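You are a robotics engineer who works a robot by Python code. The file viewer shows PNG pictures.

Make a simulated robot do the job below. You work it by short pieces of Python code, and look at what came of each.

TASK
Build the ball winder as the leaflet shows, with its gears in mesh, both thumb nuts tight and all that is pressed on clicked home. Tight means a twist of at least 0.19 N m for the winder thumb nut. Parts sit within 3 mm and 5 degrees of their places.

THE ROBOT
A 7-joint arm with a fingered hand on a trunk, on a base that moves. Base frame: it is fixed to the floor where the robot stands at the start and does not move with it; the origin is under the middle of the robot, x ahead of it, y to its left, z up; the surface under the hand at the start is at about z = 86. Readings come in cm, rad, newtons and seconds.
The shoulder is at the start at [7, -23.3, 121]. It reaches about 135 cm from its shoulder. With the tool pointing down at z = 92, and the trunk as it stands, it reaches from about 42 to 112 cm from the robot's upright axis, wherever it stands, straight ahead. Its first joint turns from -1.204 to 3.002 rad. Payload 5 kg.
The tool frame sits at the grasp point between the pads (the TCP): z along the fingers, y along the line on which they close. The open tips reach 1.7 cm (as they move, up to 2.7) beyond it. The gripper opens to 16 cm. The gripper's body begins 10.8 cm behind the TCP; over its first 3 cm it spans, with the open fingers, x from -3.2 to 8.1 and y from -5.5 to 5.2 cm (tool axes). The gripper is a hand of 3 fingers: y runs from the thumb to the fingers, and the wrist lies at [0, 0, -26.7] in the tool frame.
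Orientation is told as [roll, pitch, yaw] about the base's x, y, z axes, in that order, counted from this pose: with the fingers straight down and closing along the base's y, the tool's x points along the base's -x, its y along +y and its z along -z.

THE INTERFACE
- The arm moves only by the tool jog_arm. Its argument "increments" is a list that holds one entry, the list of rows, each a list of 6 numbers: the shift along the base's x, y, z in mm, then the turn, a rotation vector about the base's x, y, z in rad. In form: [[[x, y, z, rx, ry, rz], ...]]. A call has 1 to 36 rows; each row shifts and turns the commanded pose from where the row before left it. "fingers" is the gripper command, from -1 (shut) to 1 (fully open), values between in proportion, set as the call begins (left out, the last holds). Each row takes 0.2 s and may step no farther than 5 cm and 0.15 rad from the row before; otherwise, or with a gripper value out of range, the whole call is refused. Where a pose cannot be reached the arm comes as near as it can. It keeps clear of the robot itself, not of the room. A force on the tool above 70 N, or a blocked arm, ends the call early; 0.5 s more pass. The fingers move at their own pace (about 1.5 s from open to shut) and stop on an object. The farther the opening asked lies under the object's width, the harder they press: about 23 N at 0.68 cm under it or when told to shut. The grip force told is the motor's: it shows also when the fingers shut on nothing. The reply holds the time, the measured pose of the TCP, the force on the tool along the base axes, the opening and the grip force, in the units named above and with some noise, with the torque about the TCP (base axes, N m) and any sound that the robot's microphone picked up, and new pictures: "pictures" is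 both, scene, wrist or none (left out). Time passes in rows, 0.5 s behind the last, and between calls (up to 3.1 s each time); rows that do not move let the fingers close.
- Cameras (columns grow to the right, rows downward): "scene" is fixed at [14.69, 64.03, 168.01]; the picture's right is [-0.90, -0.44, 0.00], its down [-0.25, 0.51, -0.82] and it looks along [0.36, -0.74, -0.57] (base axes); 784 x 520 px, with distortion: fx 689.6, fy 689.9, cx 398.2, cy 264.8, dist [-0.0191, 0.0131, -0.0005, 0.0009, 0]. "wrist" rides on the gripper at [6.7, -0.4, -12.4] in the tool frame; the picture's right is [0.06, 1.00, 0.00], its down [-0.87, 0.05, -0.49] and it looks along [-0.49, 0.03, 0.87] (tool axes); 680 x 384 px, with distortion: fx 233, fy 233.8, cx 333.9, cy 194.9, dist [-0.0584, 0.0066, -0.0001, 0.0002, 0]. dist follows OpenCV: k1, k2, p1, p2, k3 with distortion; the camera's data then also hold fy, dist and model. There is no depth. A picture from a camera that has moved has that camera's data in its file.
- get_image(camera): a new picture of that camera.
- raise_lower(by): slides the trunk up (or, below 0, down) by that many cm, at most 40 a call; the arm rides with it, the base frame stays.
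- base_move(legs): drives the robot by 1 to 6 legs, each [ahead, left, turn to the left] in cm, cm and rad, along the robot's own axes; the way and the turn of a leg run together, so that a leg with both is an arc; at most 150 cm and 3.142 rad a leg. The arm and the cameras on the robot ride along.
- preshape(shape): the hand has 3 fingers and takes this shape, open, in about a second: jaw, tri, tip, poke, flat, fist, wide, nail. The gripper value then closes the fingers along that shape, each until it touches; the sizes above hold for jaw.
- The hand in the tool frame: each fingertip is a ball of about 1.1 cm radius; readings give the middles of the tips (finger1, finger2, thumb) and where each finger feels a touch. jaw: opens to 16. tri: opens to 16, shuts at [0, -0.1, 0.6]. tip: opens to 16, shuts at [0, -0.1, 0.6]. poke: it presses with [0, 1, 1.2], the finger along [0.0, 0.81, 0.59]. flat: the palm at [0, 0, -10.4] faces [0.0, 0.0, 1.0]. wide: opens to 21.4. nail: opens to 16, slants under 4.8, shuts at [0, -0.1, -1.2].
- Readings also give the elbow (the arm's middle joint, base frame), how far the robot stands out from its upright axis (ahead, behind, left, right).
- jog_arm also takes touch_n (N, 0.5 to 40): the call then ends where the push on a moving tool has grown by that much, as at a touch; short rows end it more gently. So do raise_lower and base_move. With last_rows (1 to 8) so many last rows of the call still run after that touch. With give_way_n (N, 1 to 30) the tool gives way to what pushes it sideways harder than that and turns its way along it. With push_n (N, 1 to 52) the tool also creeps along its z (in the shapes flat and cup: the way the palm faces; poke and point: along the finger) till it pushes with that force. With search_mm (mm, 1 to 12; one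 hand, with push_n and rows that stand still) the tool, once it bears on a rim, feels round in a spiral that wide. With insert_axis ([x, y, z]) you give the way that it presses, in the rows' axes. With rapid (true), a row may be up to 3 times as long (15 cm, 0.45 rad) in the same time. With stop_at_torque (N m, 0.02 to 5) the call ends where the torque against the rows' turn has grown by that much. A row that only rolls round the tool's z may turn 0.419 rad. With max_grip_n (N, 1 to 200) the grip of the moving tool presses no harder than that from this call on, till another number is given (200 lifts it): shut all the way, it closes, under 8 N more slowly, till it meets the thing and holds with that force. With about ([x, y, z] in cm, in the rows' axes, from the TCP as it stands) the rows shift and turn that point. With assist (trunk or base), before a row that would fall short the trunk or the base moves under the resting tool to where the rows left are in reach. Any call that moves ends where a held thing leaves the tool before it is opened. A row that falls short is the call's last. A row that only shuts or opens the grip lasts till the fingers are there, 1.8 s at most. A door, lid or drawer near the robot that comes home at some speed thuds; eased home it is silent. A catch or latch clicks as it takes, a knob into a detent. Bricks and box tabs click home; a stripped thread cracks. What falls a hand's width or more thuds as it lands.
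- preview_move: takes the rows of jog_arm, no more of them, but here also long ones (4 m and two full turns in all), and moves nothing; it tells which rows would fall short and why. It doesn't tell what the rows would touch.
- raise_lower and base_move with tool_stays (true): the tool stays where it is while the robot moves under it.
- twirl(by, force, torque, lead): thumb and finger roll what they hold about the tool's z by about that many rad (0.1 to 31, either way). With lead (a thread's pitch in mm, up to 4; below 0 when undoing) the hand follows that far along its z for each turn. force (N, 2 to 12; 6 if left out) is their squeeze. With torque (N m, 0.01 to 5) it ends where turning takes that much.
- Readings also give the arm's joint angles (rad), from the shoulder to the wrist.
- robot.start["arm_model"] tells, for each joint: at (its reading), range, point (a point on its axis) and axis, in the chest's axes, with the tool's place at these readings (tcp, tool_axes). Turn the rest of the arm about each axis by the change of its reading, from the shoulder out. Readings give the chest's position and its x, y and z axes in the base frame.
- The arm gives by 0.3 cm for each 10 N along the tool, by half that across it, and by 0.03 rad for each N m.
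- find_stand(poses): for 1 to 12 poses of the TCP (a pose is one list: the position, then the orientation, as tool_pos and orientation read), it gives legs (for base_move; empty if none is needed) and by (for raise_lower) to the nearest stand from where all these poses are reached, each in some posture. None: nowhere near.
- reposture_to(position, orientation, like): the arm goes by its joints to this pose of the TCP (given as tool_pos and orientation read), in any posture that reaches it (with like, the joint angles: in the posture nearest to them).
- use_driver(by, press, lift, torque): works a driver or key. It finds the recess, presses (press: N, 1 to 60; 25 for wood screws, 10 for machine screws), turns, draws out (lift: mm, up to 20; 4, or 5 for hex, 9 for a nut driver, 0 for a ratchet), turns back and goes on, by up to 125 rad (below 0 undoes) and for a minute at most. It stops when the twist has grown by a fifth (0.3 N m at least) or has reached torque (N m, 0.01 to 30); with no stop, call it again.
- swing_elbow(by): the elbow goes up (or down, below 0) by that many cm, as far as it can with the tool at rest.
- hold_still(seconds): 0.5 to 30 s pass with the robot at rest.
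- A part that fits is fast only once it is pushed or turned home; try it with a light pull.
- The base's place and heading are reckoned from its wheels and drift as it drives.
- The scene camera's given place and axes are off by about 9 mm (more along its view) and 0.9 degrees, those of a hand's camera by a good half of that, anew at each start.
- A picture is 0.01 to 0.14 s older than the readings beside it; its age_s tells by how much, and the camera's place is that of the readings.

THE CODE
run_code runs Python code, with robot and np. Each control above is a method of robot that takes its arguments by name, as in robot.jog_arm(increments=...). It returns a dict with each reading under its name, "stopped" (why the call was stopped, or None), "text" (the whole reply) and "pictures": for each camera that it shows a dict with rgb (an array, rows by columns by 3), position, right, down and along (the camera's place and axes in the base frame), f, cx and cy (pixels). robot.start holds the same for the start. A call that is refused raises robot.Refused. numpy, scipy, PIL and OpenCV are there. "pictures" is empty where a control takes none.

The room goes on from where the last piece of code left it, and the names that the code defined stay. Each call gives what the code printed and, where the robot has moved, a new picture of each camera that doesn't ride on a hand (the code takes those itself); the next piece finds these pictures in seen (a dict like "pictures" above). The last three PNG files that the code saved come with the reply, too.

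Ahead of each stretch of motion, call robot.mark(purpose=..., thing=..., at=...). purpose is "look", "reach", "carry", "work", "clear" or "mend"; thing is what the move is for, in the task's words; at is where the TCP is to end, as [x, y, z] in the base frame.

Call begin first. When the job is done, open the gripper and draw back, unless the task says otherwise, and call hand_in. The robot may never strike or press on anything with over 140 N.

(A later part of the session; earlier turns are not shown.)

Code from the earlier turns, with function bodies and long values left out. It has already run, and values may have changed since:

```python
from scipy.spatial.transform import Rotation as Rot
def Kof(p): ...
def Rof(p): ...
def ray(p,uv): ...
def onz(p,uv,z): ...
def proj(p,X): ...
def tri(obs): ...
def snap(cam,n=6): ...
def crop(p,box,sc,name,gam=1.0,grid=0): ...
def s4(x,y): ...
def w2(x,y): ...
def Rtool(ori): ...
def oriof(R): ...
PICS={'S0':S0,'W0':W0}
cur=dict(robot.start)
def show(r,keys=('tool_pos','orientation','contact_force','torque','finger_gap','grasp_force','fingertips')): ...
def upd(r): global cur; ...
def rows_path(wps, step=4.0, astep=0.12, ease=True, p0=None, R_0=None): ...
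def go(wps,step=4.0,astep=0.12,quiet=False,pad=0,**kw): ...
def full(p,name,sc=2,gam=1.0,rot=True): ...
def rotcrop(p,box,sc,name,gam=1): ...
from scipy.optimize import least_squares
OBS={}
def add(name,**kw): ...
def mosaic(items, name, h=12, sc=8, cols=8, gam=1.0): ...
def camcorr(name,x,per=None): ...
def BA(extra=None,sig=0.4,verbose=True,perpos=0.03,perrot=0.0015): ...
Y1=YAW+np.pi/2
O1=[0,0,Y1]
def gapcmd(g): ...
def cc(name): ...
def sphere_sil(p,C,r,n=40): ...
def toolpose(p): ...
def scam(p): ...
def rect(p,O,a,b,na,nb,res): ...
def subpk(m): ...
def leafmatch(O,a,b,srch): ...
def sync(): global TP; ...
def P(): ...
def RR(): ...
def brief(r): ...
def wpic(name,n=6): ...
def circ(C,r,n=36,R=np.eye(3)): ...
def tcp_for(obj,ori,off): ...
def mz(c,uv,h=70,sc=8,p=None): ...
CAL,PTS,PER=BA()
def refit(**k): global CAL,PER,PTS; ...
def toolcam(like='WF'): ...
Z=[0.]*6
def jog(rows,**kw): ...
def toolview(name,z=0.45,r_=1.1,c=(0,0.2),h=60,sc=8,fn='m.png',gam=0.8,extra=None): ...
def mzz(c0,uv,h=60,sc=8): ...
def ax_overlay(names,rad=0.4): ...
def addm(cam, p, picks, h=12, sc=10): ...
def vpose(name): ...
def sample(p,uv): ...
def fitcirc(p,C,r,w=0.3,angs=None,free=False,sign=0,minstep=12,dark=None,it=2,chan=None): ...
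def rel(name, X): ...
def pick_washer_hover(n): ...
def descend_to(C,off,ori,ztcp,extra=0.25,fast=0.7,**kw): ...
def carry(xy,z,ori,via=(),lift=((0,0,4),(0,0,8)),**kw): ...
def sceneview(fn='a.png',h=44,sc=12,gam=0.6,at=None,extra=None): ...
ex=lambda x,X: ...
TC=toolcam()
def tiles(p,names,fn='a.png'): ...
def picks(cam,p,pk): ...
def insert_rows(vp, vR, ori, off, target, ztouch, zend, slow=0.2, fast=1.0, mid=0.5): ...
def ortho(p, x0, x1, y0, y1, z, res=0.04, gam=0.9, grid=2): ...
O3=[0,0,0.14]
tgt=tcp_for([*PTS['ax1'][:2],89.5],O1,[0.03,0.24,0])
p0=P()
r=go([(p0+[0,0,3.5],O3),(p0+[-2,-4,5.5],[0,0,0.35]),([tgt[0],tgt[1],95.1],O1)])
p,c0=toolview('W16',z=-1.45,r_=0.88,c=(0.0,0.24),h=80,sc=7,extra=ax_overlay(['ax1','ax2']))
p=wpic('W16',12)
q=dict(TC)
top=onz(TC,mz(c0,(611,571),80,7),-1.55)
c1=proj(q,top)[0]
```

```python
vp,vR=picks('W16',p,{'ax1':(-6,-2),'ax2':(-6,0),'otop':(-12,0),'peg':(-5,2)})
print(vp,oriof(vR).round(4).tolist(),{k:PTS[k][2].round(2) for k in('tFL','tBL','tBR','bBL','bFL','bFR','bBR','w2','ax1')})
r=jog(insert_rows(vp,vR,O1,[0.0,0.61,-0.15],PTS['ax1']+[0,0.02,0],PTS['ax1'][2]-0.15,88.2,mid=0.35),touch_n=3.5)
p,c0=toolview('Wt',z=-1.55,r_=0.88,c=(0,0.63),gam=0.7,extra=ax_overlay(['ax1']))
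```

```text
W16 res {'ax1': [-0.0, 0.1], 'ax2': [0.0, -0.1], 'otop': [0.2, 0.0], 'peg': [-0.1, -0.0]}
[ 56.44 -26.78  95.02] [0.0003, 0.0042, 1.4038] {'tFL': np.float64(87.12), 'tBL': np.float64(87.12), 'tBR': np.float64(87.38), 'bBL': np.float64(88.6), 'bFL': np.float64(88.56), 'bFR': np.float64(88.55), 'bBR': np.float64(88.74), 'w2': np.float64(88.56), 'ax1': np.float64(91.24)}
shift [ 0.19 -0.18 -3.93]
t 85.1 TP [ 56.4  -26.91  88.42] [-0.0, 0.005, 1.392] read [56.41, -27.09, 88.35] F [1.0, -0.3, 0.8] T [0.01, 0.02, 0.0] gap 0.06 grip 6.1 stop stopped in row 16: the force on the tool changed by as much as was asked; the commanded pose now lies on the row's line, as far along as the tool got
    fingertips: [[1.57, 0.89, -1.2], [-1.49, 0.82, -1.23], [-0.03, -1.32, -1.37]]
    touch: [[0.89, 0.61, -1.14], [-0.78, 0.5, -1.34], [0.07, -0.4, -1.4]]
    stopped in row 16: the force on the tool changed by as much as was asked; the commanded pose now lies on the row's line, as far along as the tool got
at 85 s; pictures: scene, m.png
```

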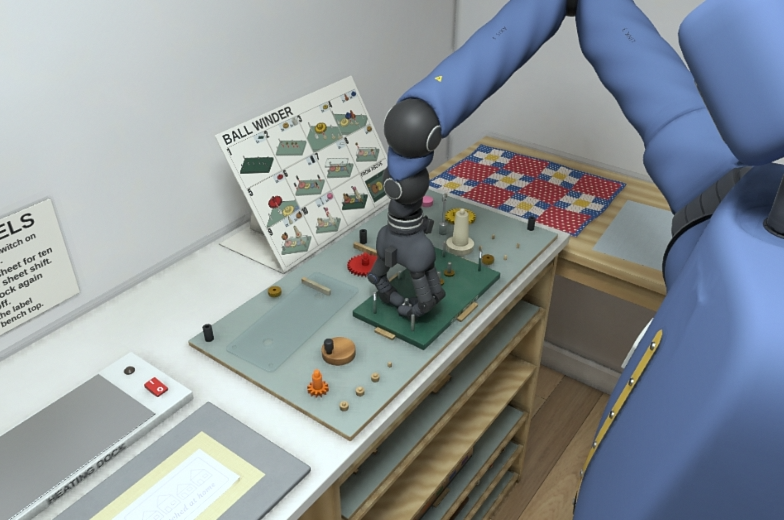

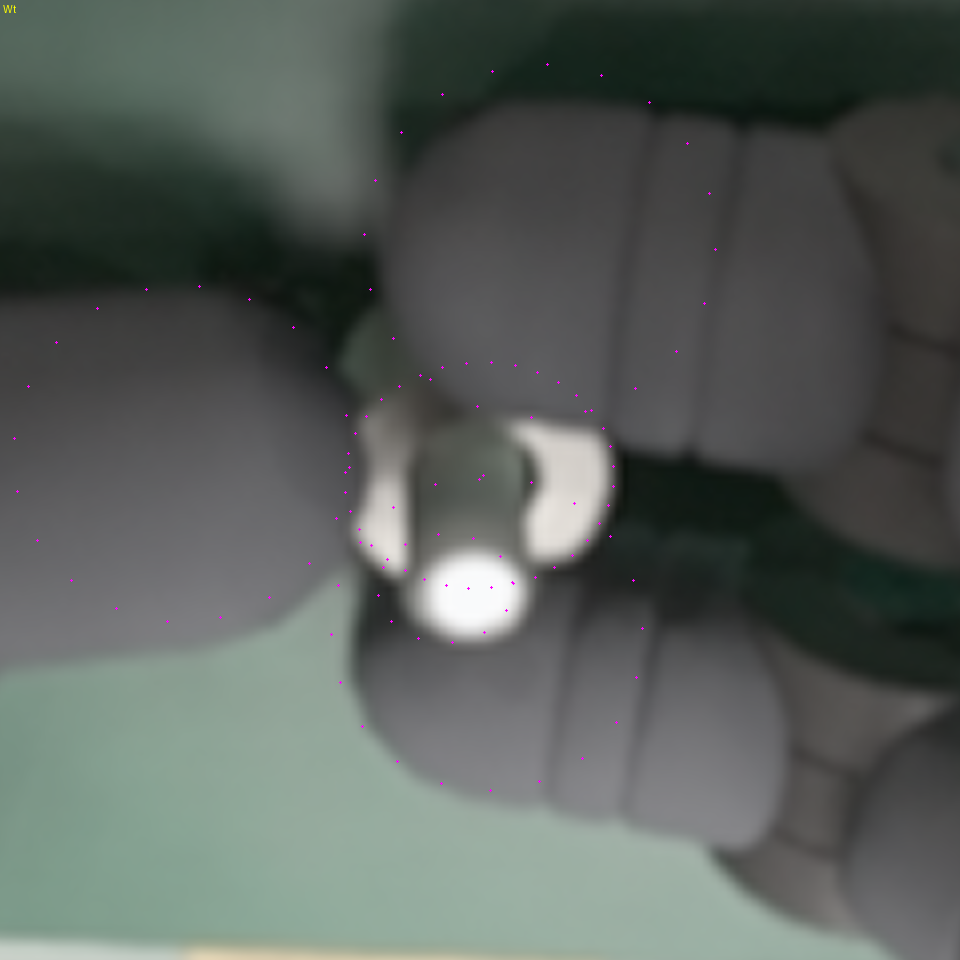

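```python
del OBS['white'],OBS['w1']['W13']
robot.mark(purpose='clear',thing='white spacer',at=[56.4,-26.9,95])
r=jog([Z,Z],fingers=gapcmd(2.6),max_grip_n=200)
print(PTS['yel'],PTS['conetop'],PTS['pink'],PTS['blue'])
g=tcp_for([*PTS['yel'][:2],88.1],O1,[0,0.1,0])
robot.mark(purpose='reach',thing='yellow gear',at=[float(x) for x in g])
p0=P(); r=go([(p0+[0,0,3.5],O1),(p0+[0.3,-2,7.5],O1),([59,-45,102],O1),([60,-60,102],O1),(g+[0,-0.3,10],O1),(g+[0,0,5.5],O1)],fingers=gapcmd(3.9))
p=wpic('W17',10); PICS['Wh']=PICS['W17']
mosaic([(p,proj(p,PTS['yel'])[0],'yel',np.vstack([proj(p,circ(PTS['yel'],1.75)),proj(p,circ([*PTS['yel'][:2],88.0],3.5))]))],'m.png',h=80,sc=7,gam=0.9)
full(p,'w.png')
```

```text
t 86.8 TP [ 56.52 -26.88  88.53] [-0.001, 0.004, 1.392] read [56.44, -27.06, 88.38] F [0.6, 0.2, 1.9] T [-0.01, -0.05, -0.02] gap 2.82 grip 7.9 stop None
    mean force: [0.15, -0.26, 1.72]
    fingertips: [[1.49, 2.41, -1.18], [-1.56, 2.35, -1.14], [0.01, -2.6, -1.31]]
    touch: [-, [-1.93, 1.99, -0.22], [0.05, -2.66, -0.09]]
[ 60.18 -64.3   89.33] [ 55.7  -52.9   96.64] [ 69.76 -67.15  88.42] [ 69.97 -52.85  89.5 ]
t 89.3 TP [ 59.89 -54.63 101.91] [-0.001, -0.009, 1.393] read [59.8, -54.69, 101.81] F [-0.1, -0.1, -0.1] T [0.01, 0.02, -0.01] gap 3.66 grip 0.0 stop None
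    fingertips: [[1.5, 2.95, -1.14], [-1.53, 2.95, -1.11], [-0.08, -3.1, -1.4]]
    out of reach, approached as far as the arm can: row 10 (row 10: joint 3, 5 at its end (1 is at the shoulder); short by 2.4 cm and 0.0 rad)
at 89 s; pictures: scene, m.png, w.png
```

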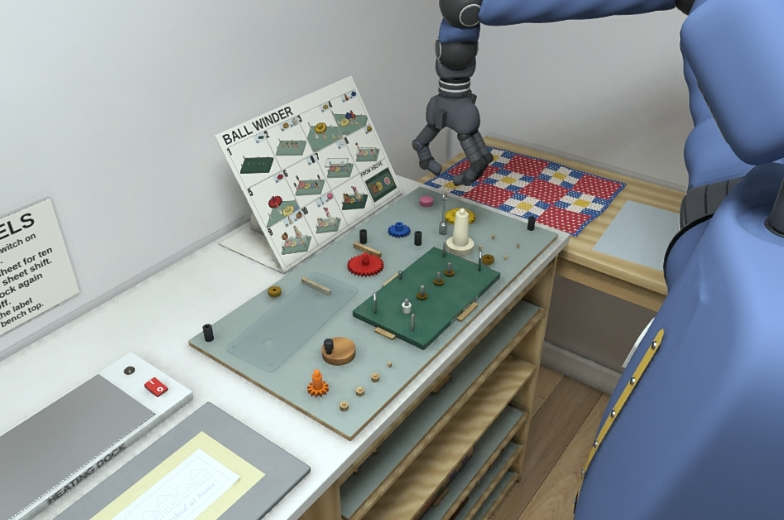

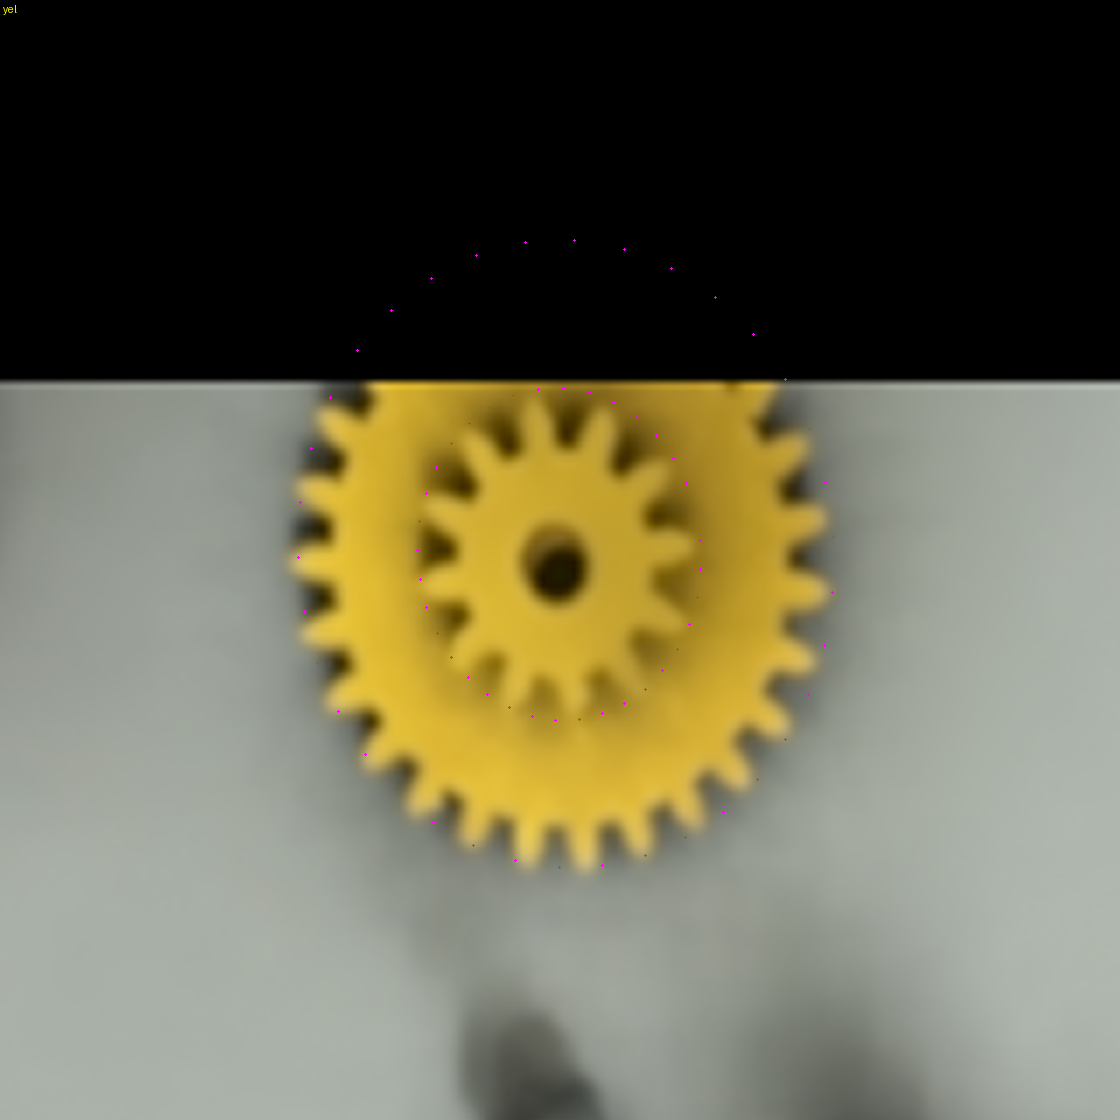

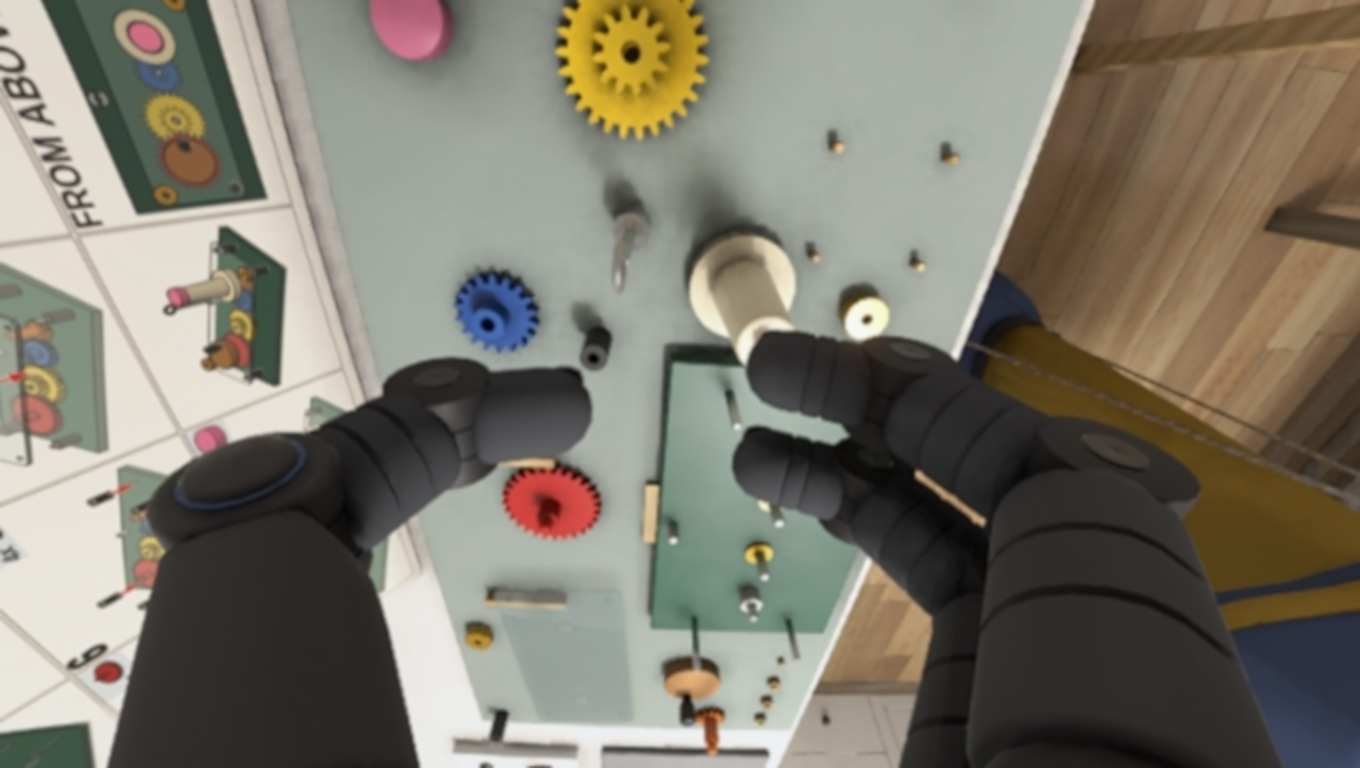

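```python
print(cur['text'])
print(robot.preview_move(increments=[rows_path([([60,-62,102],O1),(g+[0,-0.3,10],O1),(g,O1)])])['text'])
poses=[[60.2,-64.3,88,0,0,Y1],[60.2,-64.3,101,0,0,Y1],[69.8,-67.2,87.2,0,0,Y1],[44.5,-67,88,0,0,Y1],[44.5,-67,98,0,0,Y1],[48.6,-50.2,87.2,0,0,Y1],[84.5,-5.6,88,0,0,Y1],[60.6,-3.5,88,0,0,0],[53.4,-41,103,0,0,Y1],[56,-27,89,0,0,Y1]]
print(robot.find_stand(poses=poses)['text'])
AM=robot.start['arm_model']; AT=np.array(AM['at']); RG=np.array(AM['range']); AP=np.array(AM['point']); AX=np.array(AM['axis'])
def fk(q):
    R=np.eye(3); t=np.zeros(3); el=None
    for i in range(7):
        Ri=Rot.from_rotvec(AX[i]*(q[i]-AT[i])).as_matrix(); t=R@(AP[i]-Ri@AP[i])+t; R=R@Ri
        if i==2: el=R@AP[3]+t
    return R@np.array(AM['tcp'])+t, R@np.array(AM['tool_axes']).T, el
print(fk(cur['joint angles'])[0]+cur['chest position'])
def margin(pos,yaw,chest,n=6):
    best=None; rng=np.random.default_rng(0); Rt=Rtool([0,0,yaw]); mid=RG.mean(1); half=(RG[:,1]-RG[:,0])/2
    for k in range(n):
        q0=np.array(cur['joint angles'])+(rng.normal(size=7)*0.4 if k else 0)
        def f(q):
            p,R,_=fk(q); m=half-np.abs(q-mid)
            return np.r_[(p+chest-pos),30*Rot.from_matrix(R@Rt.T).as_rotvec(),0.3*np.exp(-m[:6]*4)]
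        s=least_squares(f,np.clip(q0,RG[:,0]+.01,RG[:,1]-.01),bounds=(RG[:,0],RG[:,1]))
        if best is None or s.cost<best.cost: best=s
    q=best.x; m=(half-np.abs(q-mid))[:6]; return round(float(np.abs(best.fun[:6]).max()),2),round(float(m.min()),2),int(m.argmin()+1),q
for dz,dy in [(0,0),(10,0),(20,0),(30,0),(0,-15),(15,-15)]:
    ch=np.array(cur['chest position'])+[0,dy,dz]; print(dz,dy,[margin(np.array(p_[:3]),p_[5],ch,2)[:3] for p_ in poses])
```

```text
clock: 89.3
tool_pos: [59.8, -54.69, 101.81]
orientation: [0.0, -0.009, 1.393]
contact_force: [-0.1, -0.1, -0.1]
torque: [0.01, 0.02, -0.01]
finger_gap: 3.66
grasp_force: 0.0
shape: nail
fingertips: [[1.5, 2.95, -1.14], [-1.53, 2.95, -1.11], [-0.08, -3.1, -1.4]]
joint angles: [2.656, 1.164, -2.557, 2.014, -1.463, 0.347, -0.721]
elbow: [21.14, -74.22, 140.9]
out of reach, approached as far as the arm can: row 10 (row 10: joint 3, 5 at its end (1 is at the shoulder); short by 2.4 cm and 0.0 rad)
joints allow a turn about the tool's z of: [3.665, -2.269]
trunk travel left (down, up): [-59.9, 34.1]
robot x, y, heading: [-0.21, -0.41, 0.002]
stands out: [69.0, 28.0, 28.0, 84.7]
chest position: [0.27, -0.67, 120.69]
chest axes: [[1.0, 0.0, -0.003], [0.0, 1.0, 0.0056], [0.003, -0.0056, 1.0]]
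would fall short: row 1, 2, 3 (row 1: joint 3, 5 at its end (1 is at the shoulder); short by 1.4 cm and 0.0 rad; another posture of the arm reaches the last pose; with assist the robot looks for a place from which the rows are in reach)
fingertips at the last pose, as now bent (base frame): [[56.8, -65.4, 89.2], [57.3, -62.5, 89.2], [63.1, -65.0, 89.3]]
legs: []
by: 0.0
[ 59.16 -54.65 102.67]
0 0 [(0.0, 0.03, 5), (2.19, 0.0, 5), (0.0, 0.13, 5), (7.14, 0.0, 5), (11.63, 0.0, 5), (0.01, 0.0, 5), (0.0, 0.38, 5), (0.0, 0.38, 4), (0.0, 0.08, 5), (0.0, 0.2, 4)]
10 0 [(0.0, 0.16, 5), (0.01, 0.0, 5), (0.0, 0.23, 5), (0.0, 0.42, 4), (7.14, 0.0, 5), (0.0, 0.14, 5), (0.0, 0.39, 5), (0.0, 0.43, 5), (0.0, 0.13, 5), (0.0, 0.25, 4)]
20 0 [(0.0, 0.3, 5), (0.0, 0.12, 5), (0.0, 0.34, 5), (0.0, 0.5, 4), (0.0, 0.42, 4), (0.0, 0.29, 5), (0.0, 0.41, 5), (0.0, 0.42, 5), (0.0, 0.19, 5), (0.0, 0.33, 4)]
30 0 [(0.0, 0.44, 5), (0.0, 0.26, 5), (0.0, 0.45, 5), (0.0, 0.49, 5), (0.0, 0.5, 4), (0.0, 0.45, 5), (0.0, 0.43, 5), (0.0, 0.43, 5), (0.0, 0.27, 5), (0.0, 0.41, 5)]
0 -15 [(0.0, 0.13, 5), (0.0, 0.05, 5), (0.0, 0.19, 5), (1.6, 0.0, 5), (4.52, 0.0, 5), (0.0, 0.07, 4), (0.0, 0.39, 5), (0.0, 0.48, 5), (0.0, 0.15, 4), (0.0, 0.23, 4)]
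15 -15 [(0.0, 0.27, 5), (0.0, 0.15, 5), (0.0, 0.31, 5), (0.0, 0.16, 5), (0.17, 0.0, 5), (0.0, 0.18, 4), (0.0, 0.4, 5), (0.0, 0.44, 5), (0.0, 0.14, 4), (0.0, 0.31, 4)]
at 89 s; pictures: scene
```

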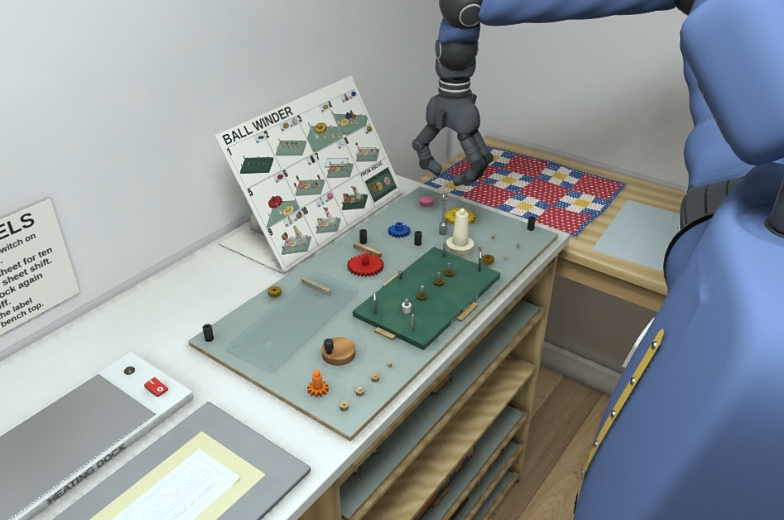

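```python
add('yel',W17=(631,53)); add('blue',W17=(488,324)); add('blk2',W17=(593,357)); add('nut2',W17=(867,319)); add('gst',W17=(673,539)); add('ax1',W17=(753,616)); add('ax2',W17=(765,576)); add('sBR',W17=(737,425)); add('bBL',W17=(650,629)); add('bFL',W17=(822,632)); add('nut1',W17=(478,639))
refit(); TC=toolcam(); print(PTS['yel'])
r=upd(robot.raise_lower(by=29,tool_stays=True)); brief(r); print(r['joint angles'],r['elbow'],r['chest position'])
g=tcp_for([*PTS['yel'][:2],88.1],O1,[0,0.1,0])
wps=[([60,-62,102],O1),(g+[0,-0.3,10],O1),(g+[0,0,5.5],O1)]
print(robot.preview_move(increments=[rows_path(wps+[(g,O1)])])['text'])
```

```text
cal [ 0.04 -0.38  0.62] [ 7.6 -3.4 -1.2] [-0.16 -0.35 -1.18] [-1.5 -7.7  1.5]
sd [0.04 0.07 0.08] [1.6 1.5 1.5]
S0 45 rms 0.23 [('blk4', [0.5, 0.8])] 
W0 13 rms 0.53 [('gst', [-0.0, -1.1]), ('bBL', [1.1, 0.3]), ('knob', [-1.5, -0.8]), ('blk4', [-1.1, 0.2])] [-0.3 -0.3  0.4 -0.7  0.  -0.7]
W10 14 rms 0.19 [] [ 0.6 -0.7 -0.4 -0.3  0.8 -2.5]
W11 2 rms 0.1 [] [-0.   0.2  0.   0.3  0.2 -0.5]
W12 9 rms 0.15 [] [-0.   0.1 -0.3  0.2  0.   0.3]
W13 1 rms 0.03 [] [ 0.  -0.4 -0.1 -0.5  0.6 -0.3]
W14 7 rms 0.21 [] [ 0.5  0.2 -0.   1.9  0.   0.6]
W15 2 rms 0.05 [] [-0.1  0.2 -0.5 -1.3 -0.7 -0.5]
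W16 4 rms 0.13 [] [-0.3  0.2 -0.   0.  -0.9  2.1]
W17 11 rms 0.38 [('nut1', [-0.1, 0.9])] [-0.3 -0.5  0.2  0.6 -1.   0.2]
WA 25 rms 0.38 [('sBR', [-0.4, 0.9]), ('knob', [1.4, 0.4])] [ 0.3 -0.   0.   1.1  2.1  0.2]
WB 28 rms 0.31 [('bBR', [-0.7, -1.1]), ('blk1', [1.2, 0.1])] [-0.3  0.2 -0.5  0.7  0.5 -1. ]
WC 25 rms 0.33 [('blk1', [-1.1, -0.0])] [ 0.2  0.6  0.8 -0.3  0.4  0.1]
WD 13 rms 0.41 [('bBL', [-0.8, -0.9]), ('otop', [0.2, 1.4])] [ 0.3  0.8  1.1  0.7 -0.6  1.1]
WE 3 rms 0.17 [] [-0.   0.4 -0.3  0.2 -0.8  1.5]
WF 3 rms 0.04 [] [-0.6 -0.7 -0.4 -1.7 -0.8 -0.1]
WL1 13 rms 0.09 [] [ 0.4 -0.5 -0.1  0.7  0.7  0.3]
WL2 12 rms 0.05 [] [-0.2  0.2  0.6 -0.4 -1.  -1.4]
[ 60.18 -64.24  89.35]
t 94.1 TP [ 59.82 -54.72 101.77] [-0.005, -0.004, 1.393] read [59.78, -54.66, 101.77] F [1.0, 0.1, -0.9] T [-0.01, 0.05, 0.03] gap 3.66 grip 0.2 stop None
    fingertips: [[1.5, 2.95, -1.14], [-1.53, 2.95, -1.11], [-0.08, -3.1, -1.4]]
[2.112, 1.192, -2.552, 1.976, -1.061, -0.005, -0.707] [28.14, -74.67, 159.09] [0.59, -0.9, 150.02]
every row is in reach
fingertips at the last pose, as now bent (base frame): [[56.9, -65.3, 89.4], [57.4, -62.3, 89.4], [63.2, -64.8, 89.5]]
at 94 s; pictures: scene
```

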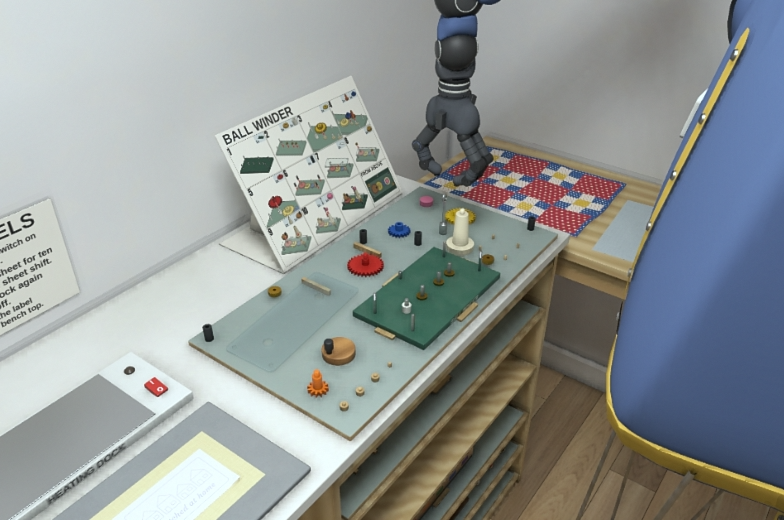

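```python
def safe_go(wps,**kw):
    t=robot.preview_move(increments=[rows_path(wps,kw.get('step',4.0),kw.get('astep',0.12))])['text']
    if not t.startswith('every row'): raise RuntimeError(t)
    return go(wps,**kw)
robot.mark(purpose='reach',thing='yellow gear',at=[float(x) for x in g])
r=safe_go([([60,-62,101.5],O1),(g+[0,-0.3,10],O1),(g+[0,0,4.5],O1)],step=3)
p=wpic('W18',10); PICS['Wh']=PICS['W18']
mosaic([(p,proj(p,PTS['yel'])[0],'yel',np.vstack([proj(p,circ(PTS['yel'],1.75)),proj(p,circ([*PTS['yel'][:2],88.0],3.5))]))],'m.png',h=70,sc=8,gam=0.9)
S=sceneview(at=PTS['yel'],h=26,sc=20,gam=0.9,extra=np.vstack([circ(PTS['yel'],1.75,18),circ([*PTS['yel'][:2],88.0],3.5)]))
```

```text
t 96.0 TP [ 60.43 -64.21  92.78] [0.006, -0.001, 1.392] read [60.07, -64.43, 92.74] F [0.9, -1.0, -0.3] T [0.0, -0.02, -0.03] gap 3.66 grip 0.0 stop None
    fingertips: [[1.5, 2.95, -1.14], [-1.53, 2.95, -1.11], [-0.08, -3.1, -1.4]]
at 96 s; pictures: scene, m.png, a.png
```

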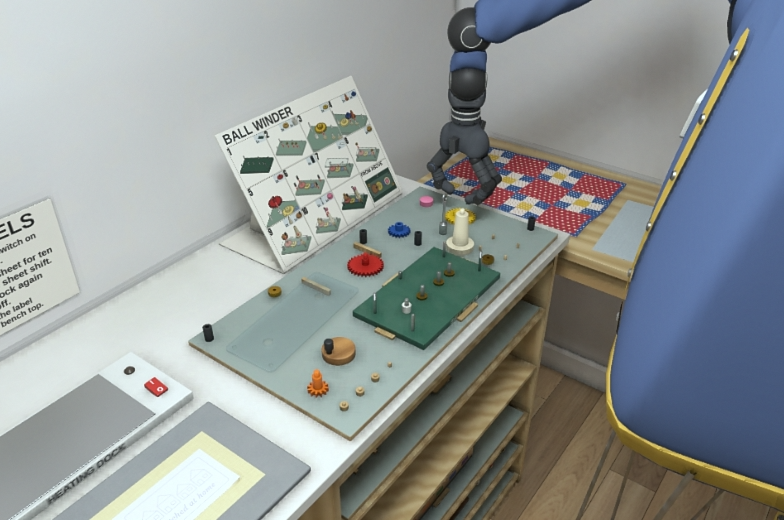

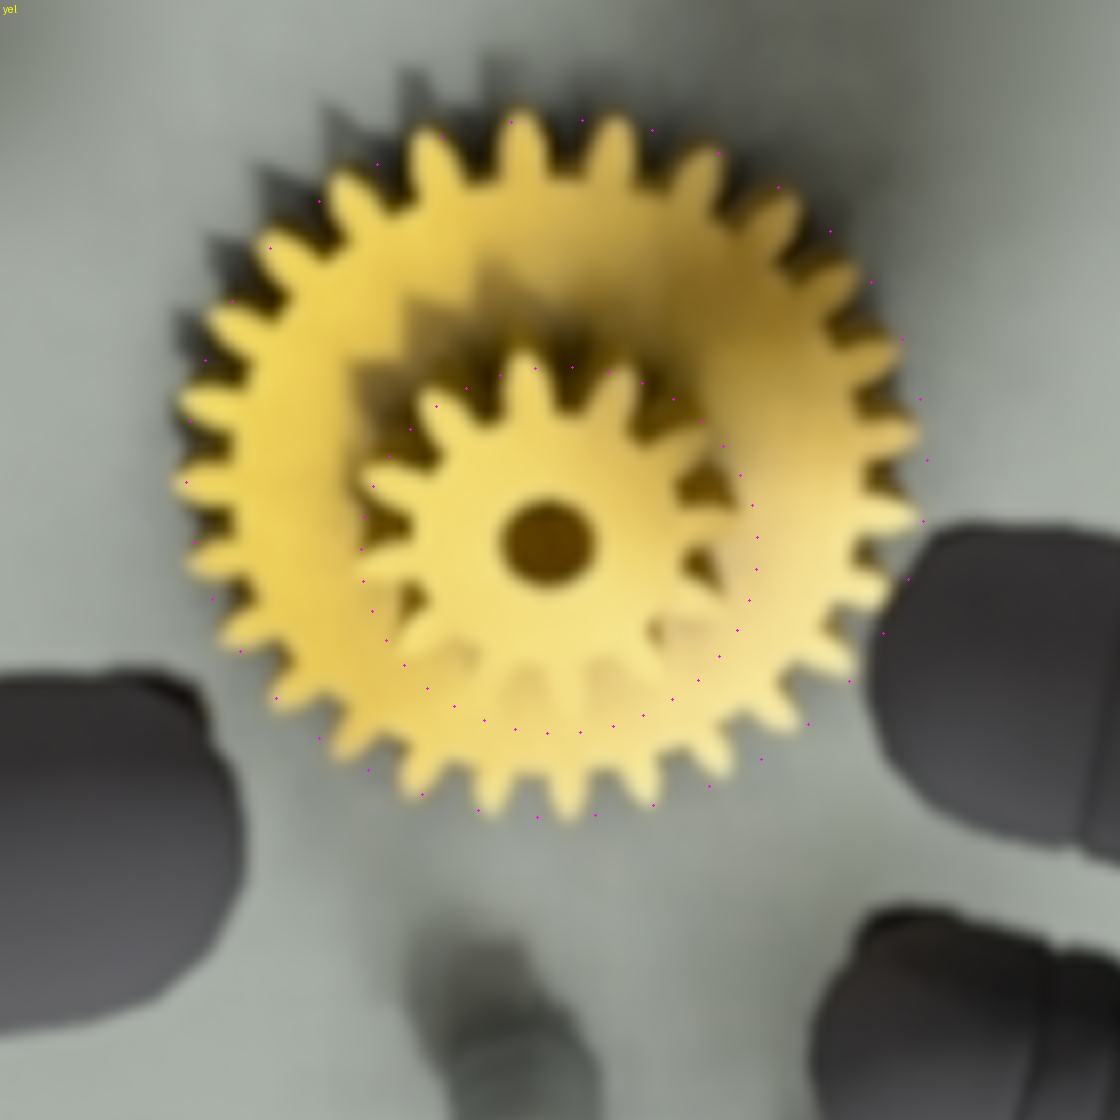

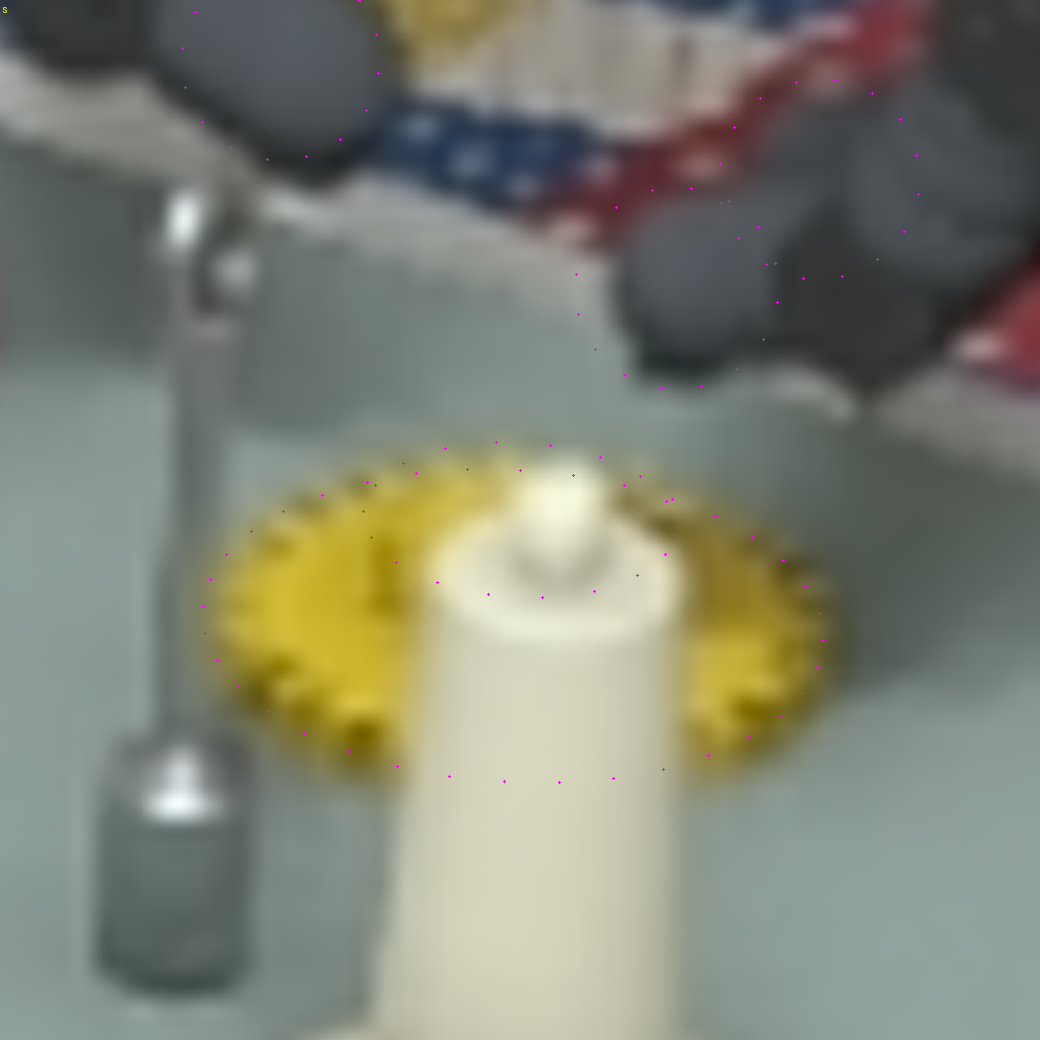

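```python
c0=proj(p,PTS['yel'])[0]; uv=mz(c0,(548,543),70,8)
C=onz(p,uv,89.2); print(C)
r=descend_to(C,(0,0.25),O1,88.05,extra=0.35,fast=1.0,touch_n=2.0)
p,c0=toolview('Wt',z=-1.2,r_=1.72,c=(0,0.25),h=80,sc=7,fn='m.png',gam=0.8)
```

```text
[ 60.27 -64.34  89.2 ]
t 99.0 TP [ 60.54 -64.56  87.85] [0.004, -0.002, 1.4] read [60.26, -64.58, 87.76] F [0.7, -0.4, 0.2] T [-0.01, 0.01, 0.03] gap 3.72 grip 0.1 stop stopped in row 9: the force on the tool changed by as much as was asked; the commanded pose now lies on the row's line, as far along as the tool got
    fingertips: [[1.5, 2.95, -1.14], [-1.53, 2.95, -1.11], [-0.08, -3.1, -1.4]]
    touch: [[1.68, 2.42, -0.1], -, -]
    stopped in row 9: the force on the tool changed by as much as was asked; the commanded pose now lies on the row's line, as far along as the tool got
at 99 s; pictures: scene, m.png
```

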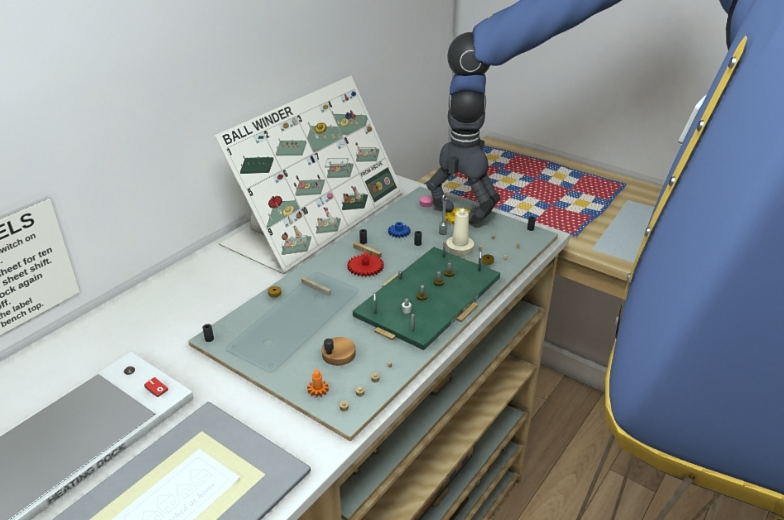

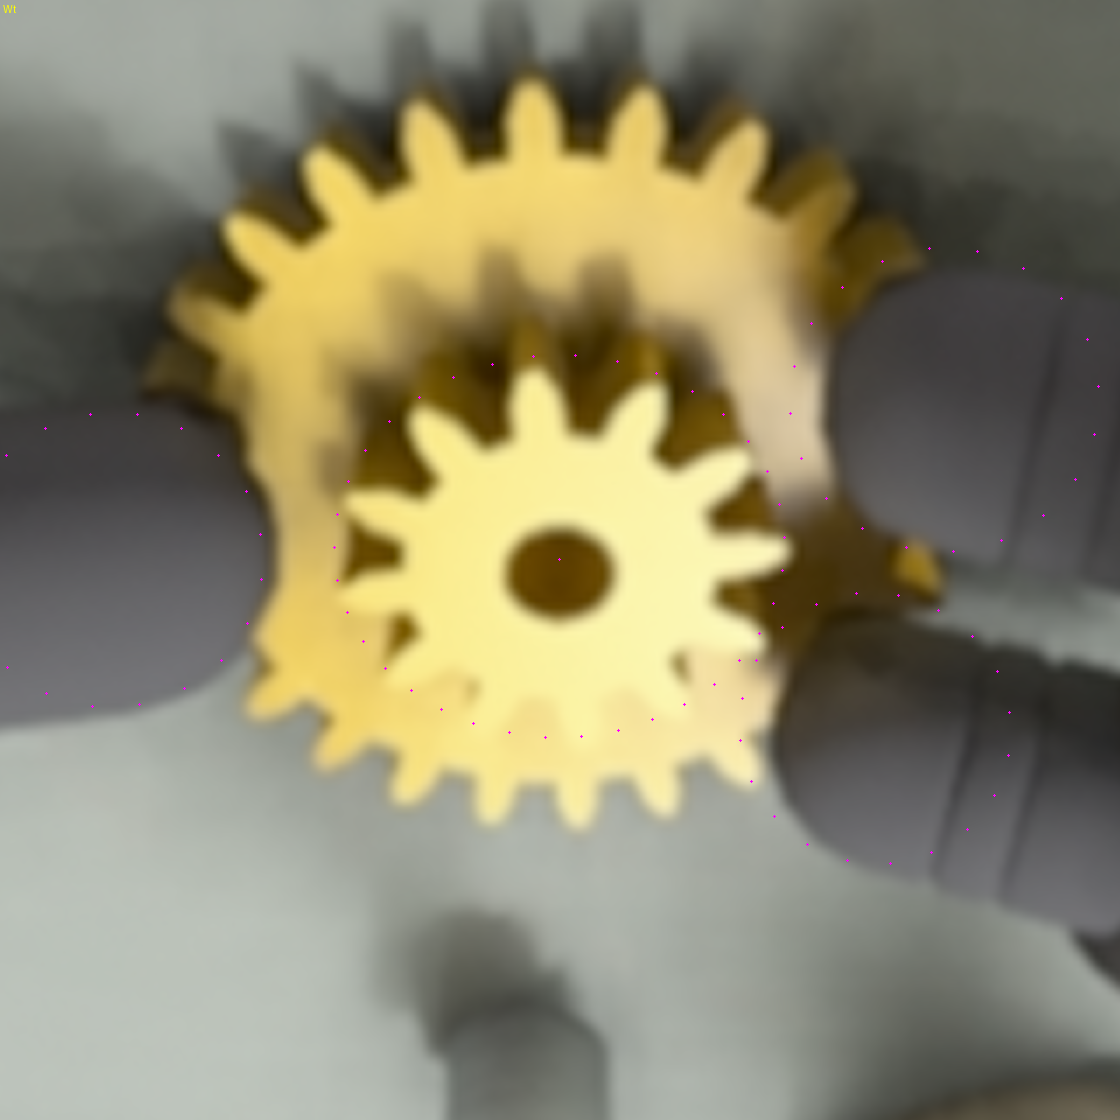

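```python
r=jog([[0.15,0.9,0.4,0,0,0],Z,Z,Z],fingers=-1,max_grip_n=7)
p,c0=toolview('Wt',z=-1.2,r_=1.72,c=(0,0.25),h=80,sc=7,fn='a.png',gam=0.8)
r=jog([[0,0,4,0,0,0],[0,0,8,0,0,0]])
p,c0=toolview('Wt',z=-1.2,r_=1.72,c=(0,0.25),h=80,sc=7,fn='m.png',gam=0.8)
```

```text
t 100.7 TP [ 60.4  -64.35  87.84] [-0.0, -0.001, 1.399] read [60.17, -64.43, 87.86] F [0.1, -0.3, -0.1] T [0.03, 0.0, 0.0] gap 2.56 grip 7.2 stop None
    mean force: [0.05, -0.24, 0.04]
    fingertips: [[1.44, 2.19, -1.19], [-1.52, 2.21, -1.18], [0.03, -2.54, -1.43]]
    touch: [[1.02, 1.38, -1.19], [-1.14, 1.39, -1.08], [-0.09, -1.59, -1.16]]
t 102.0 TP [ 60.44 -64.3   89.26] [-0.001, -0.003, 1.399] read [60.16, -64.44, 89.08] F [0.3, -1.0, -0.4] T [0.01, 0.01, -0.01] gap 2.45 grip 7.6 stop None
    fingertips: [[1.44, 2.19, -1.19], [-1.52, 2.21, -1.18], [0.05, -2.42, -1.38]]
    touch: [[0.98, 1.38, -1.08], [-1.22, 1.38, -1.12], [-0.04, -1.53, -1.11]]
at 102 s; pictures: scene, a.png, m.png
```

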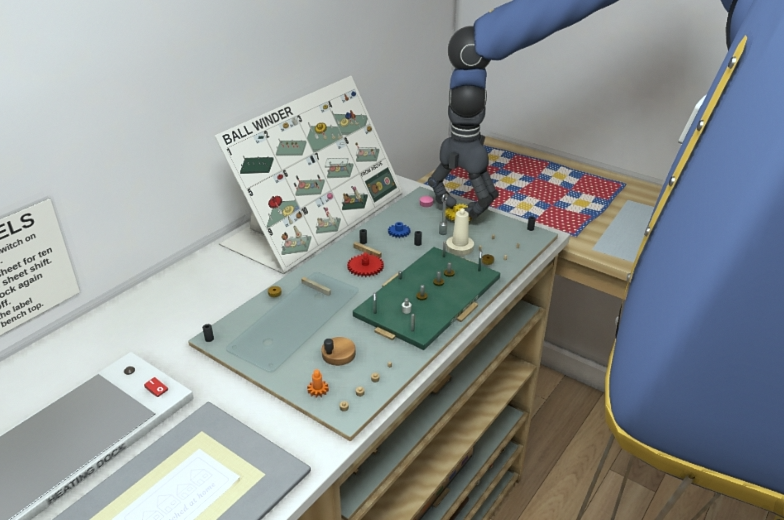

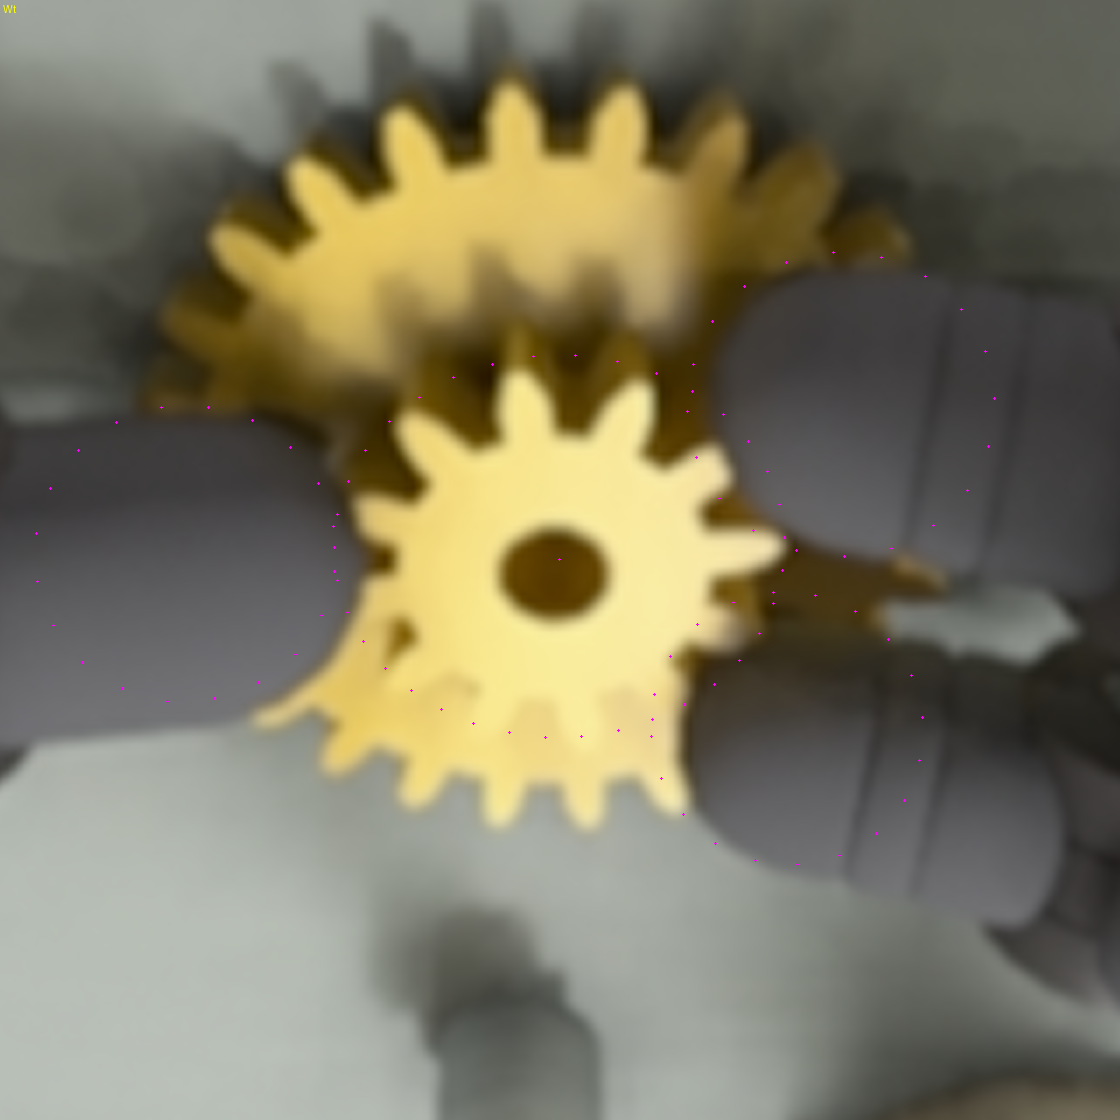

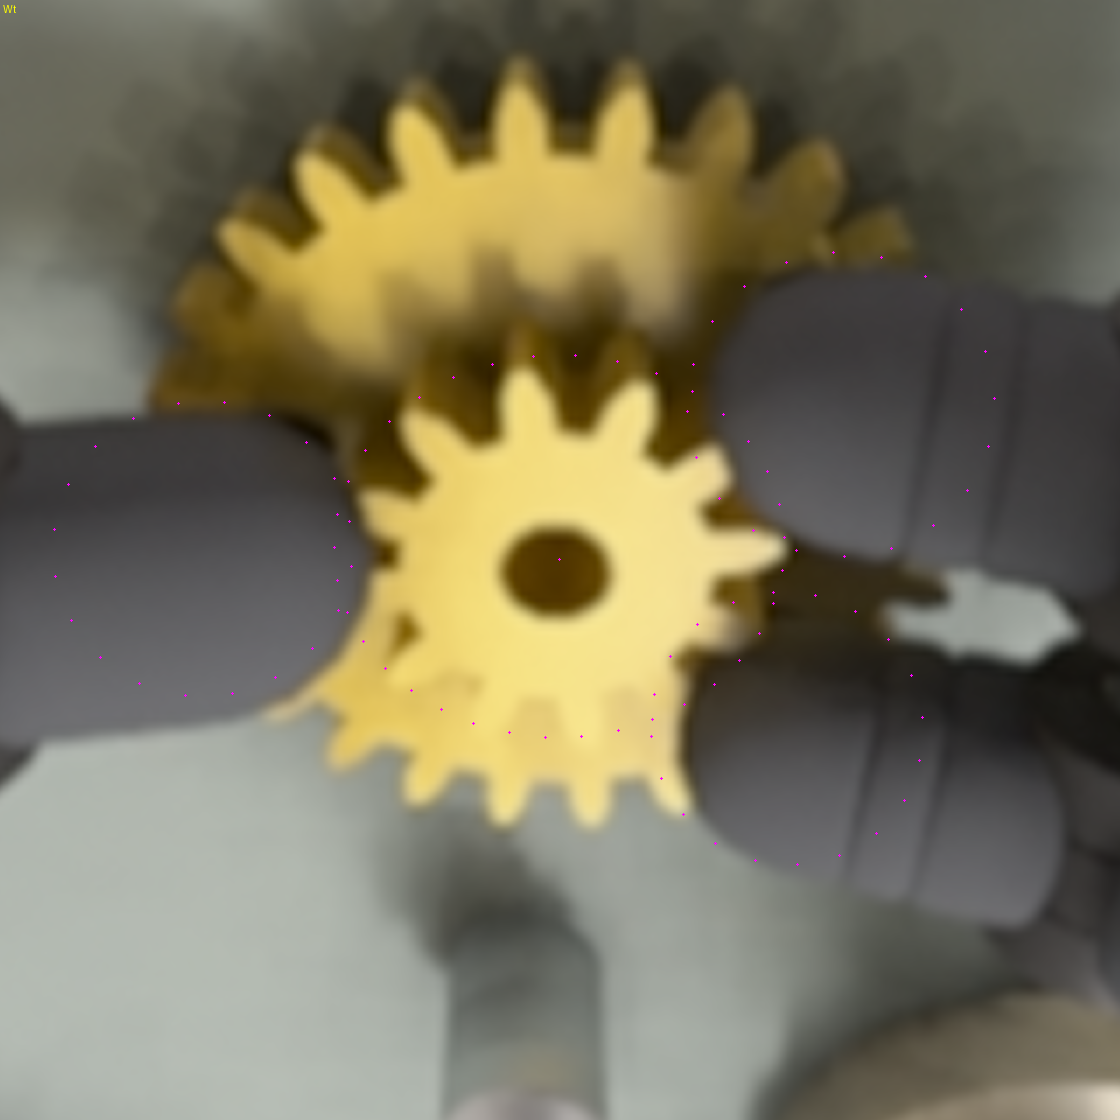

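```python
gt=tri([(cc('S0'),s4(1098,538)),(cc('W17'),w2(618,288))]); print(gt)
tgt=tcp_for([*PTS['ax2'][:2],89.5],O1,[-0.08,0.24,0])
robot.mark(purpose='carry',thing='yellow gear',at=[float(tgt[0]),float(tgt[1]),89.6])
zc=max(100.5,gt[0][2]+2.5)
p0=P(); r=safe_go([([p0[0],p0[1],zc-3],O1),([p0[0]-0.2,p0[1]+2,zc],O1),([57.5,-46,zc],O1),([tgt[0],tgt[1]-2,97],O1),([tgt[0],tgt[1],95.0],O1)])
p,c0=toolview('W19',z=-1.15,r_=1.72,c=(-0.08,0.24),h=80,sc=7,gam=0.8,extra=ax_overlay(['ax1','ax2']))
tiles(p,['ax1','ax2','ax3','gst','sBL','sFL','bBL','bFL','otop','peg','nut1'])
```

```text
(array([ 61.21, -56.36,  97.18]), [array([-0.5, -0.1]), array([ 1.4, -0.6])])
t 105.8 TP [ 55.34 -31.94  95.2 ] [-0.0, 0.002, 1.398] read [55.34, -31.99, 95.21] F [-0.9, 0.1, 0.3] T [-0.01, 0.0, 0.01] gap 2.45 grip 6.7 stop None
    fingertips: [[1.44, 2.19, -1.19], [-1.52, 2.21, -1.18], [0.05, -2.42, -1.38]]
    touch: [[1.03, 1.33, -1.1], [-1.15, 1.37, -1.21], [0.02, -1.56, -1.02]]
['ax1', 'ax2', 'ax3', 'gst', 'sBL', 'sFL', 'bBL', 'bFL', 'otop', 'peg', 'nut1']
at 106 s; pictures: scene, m.png, a.png
```

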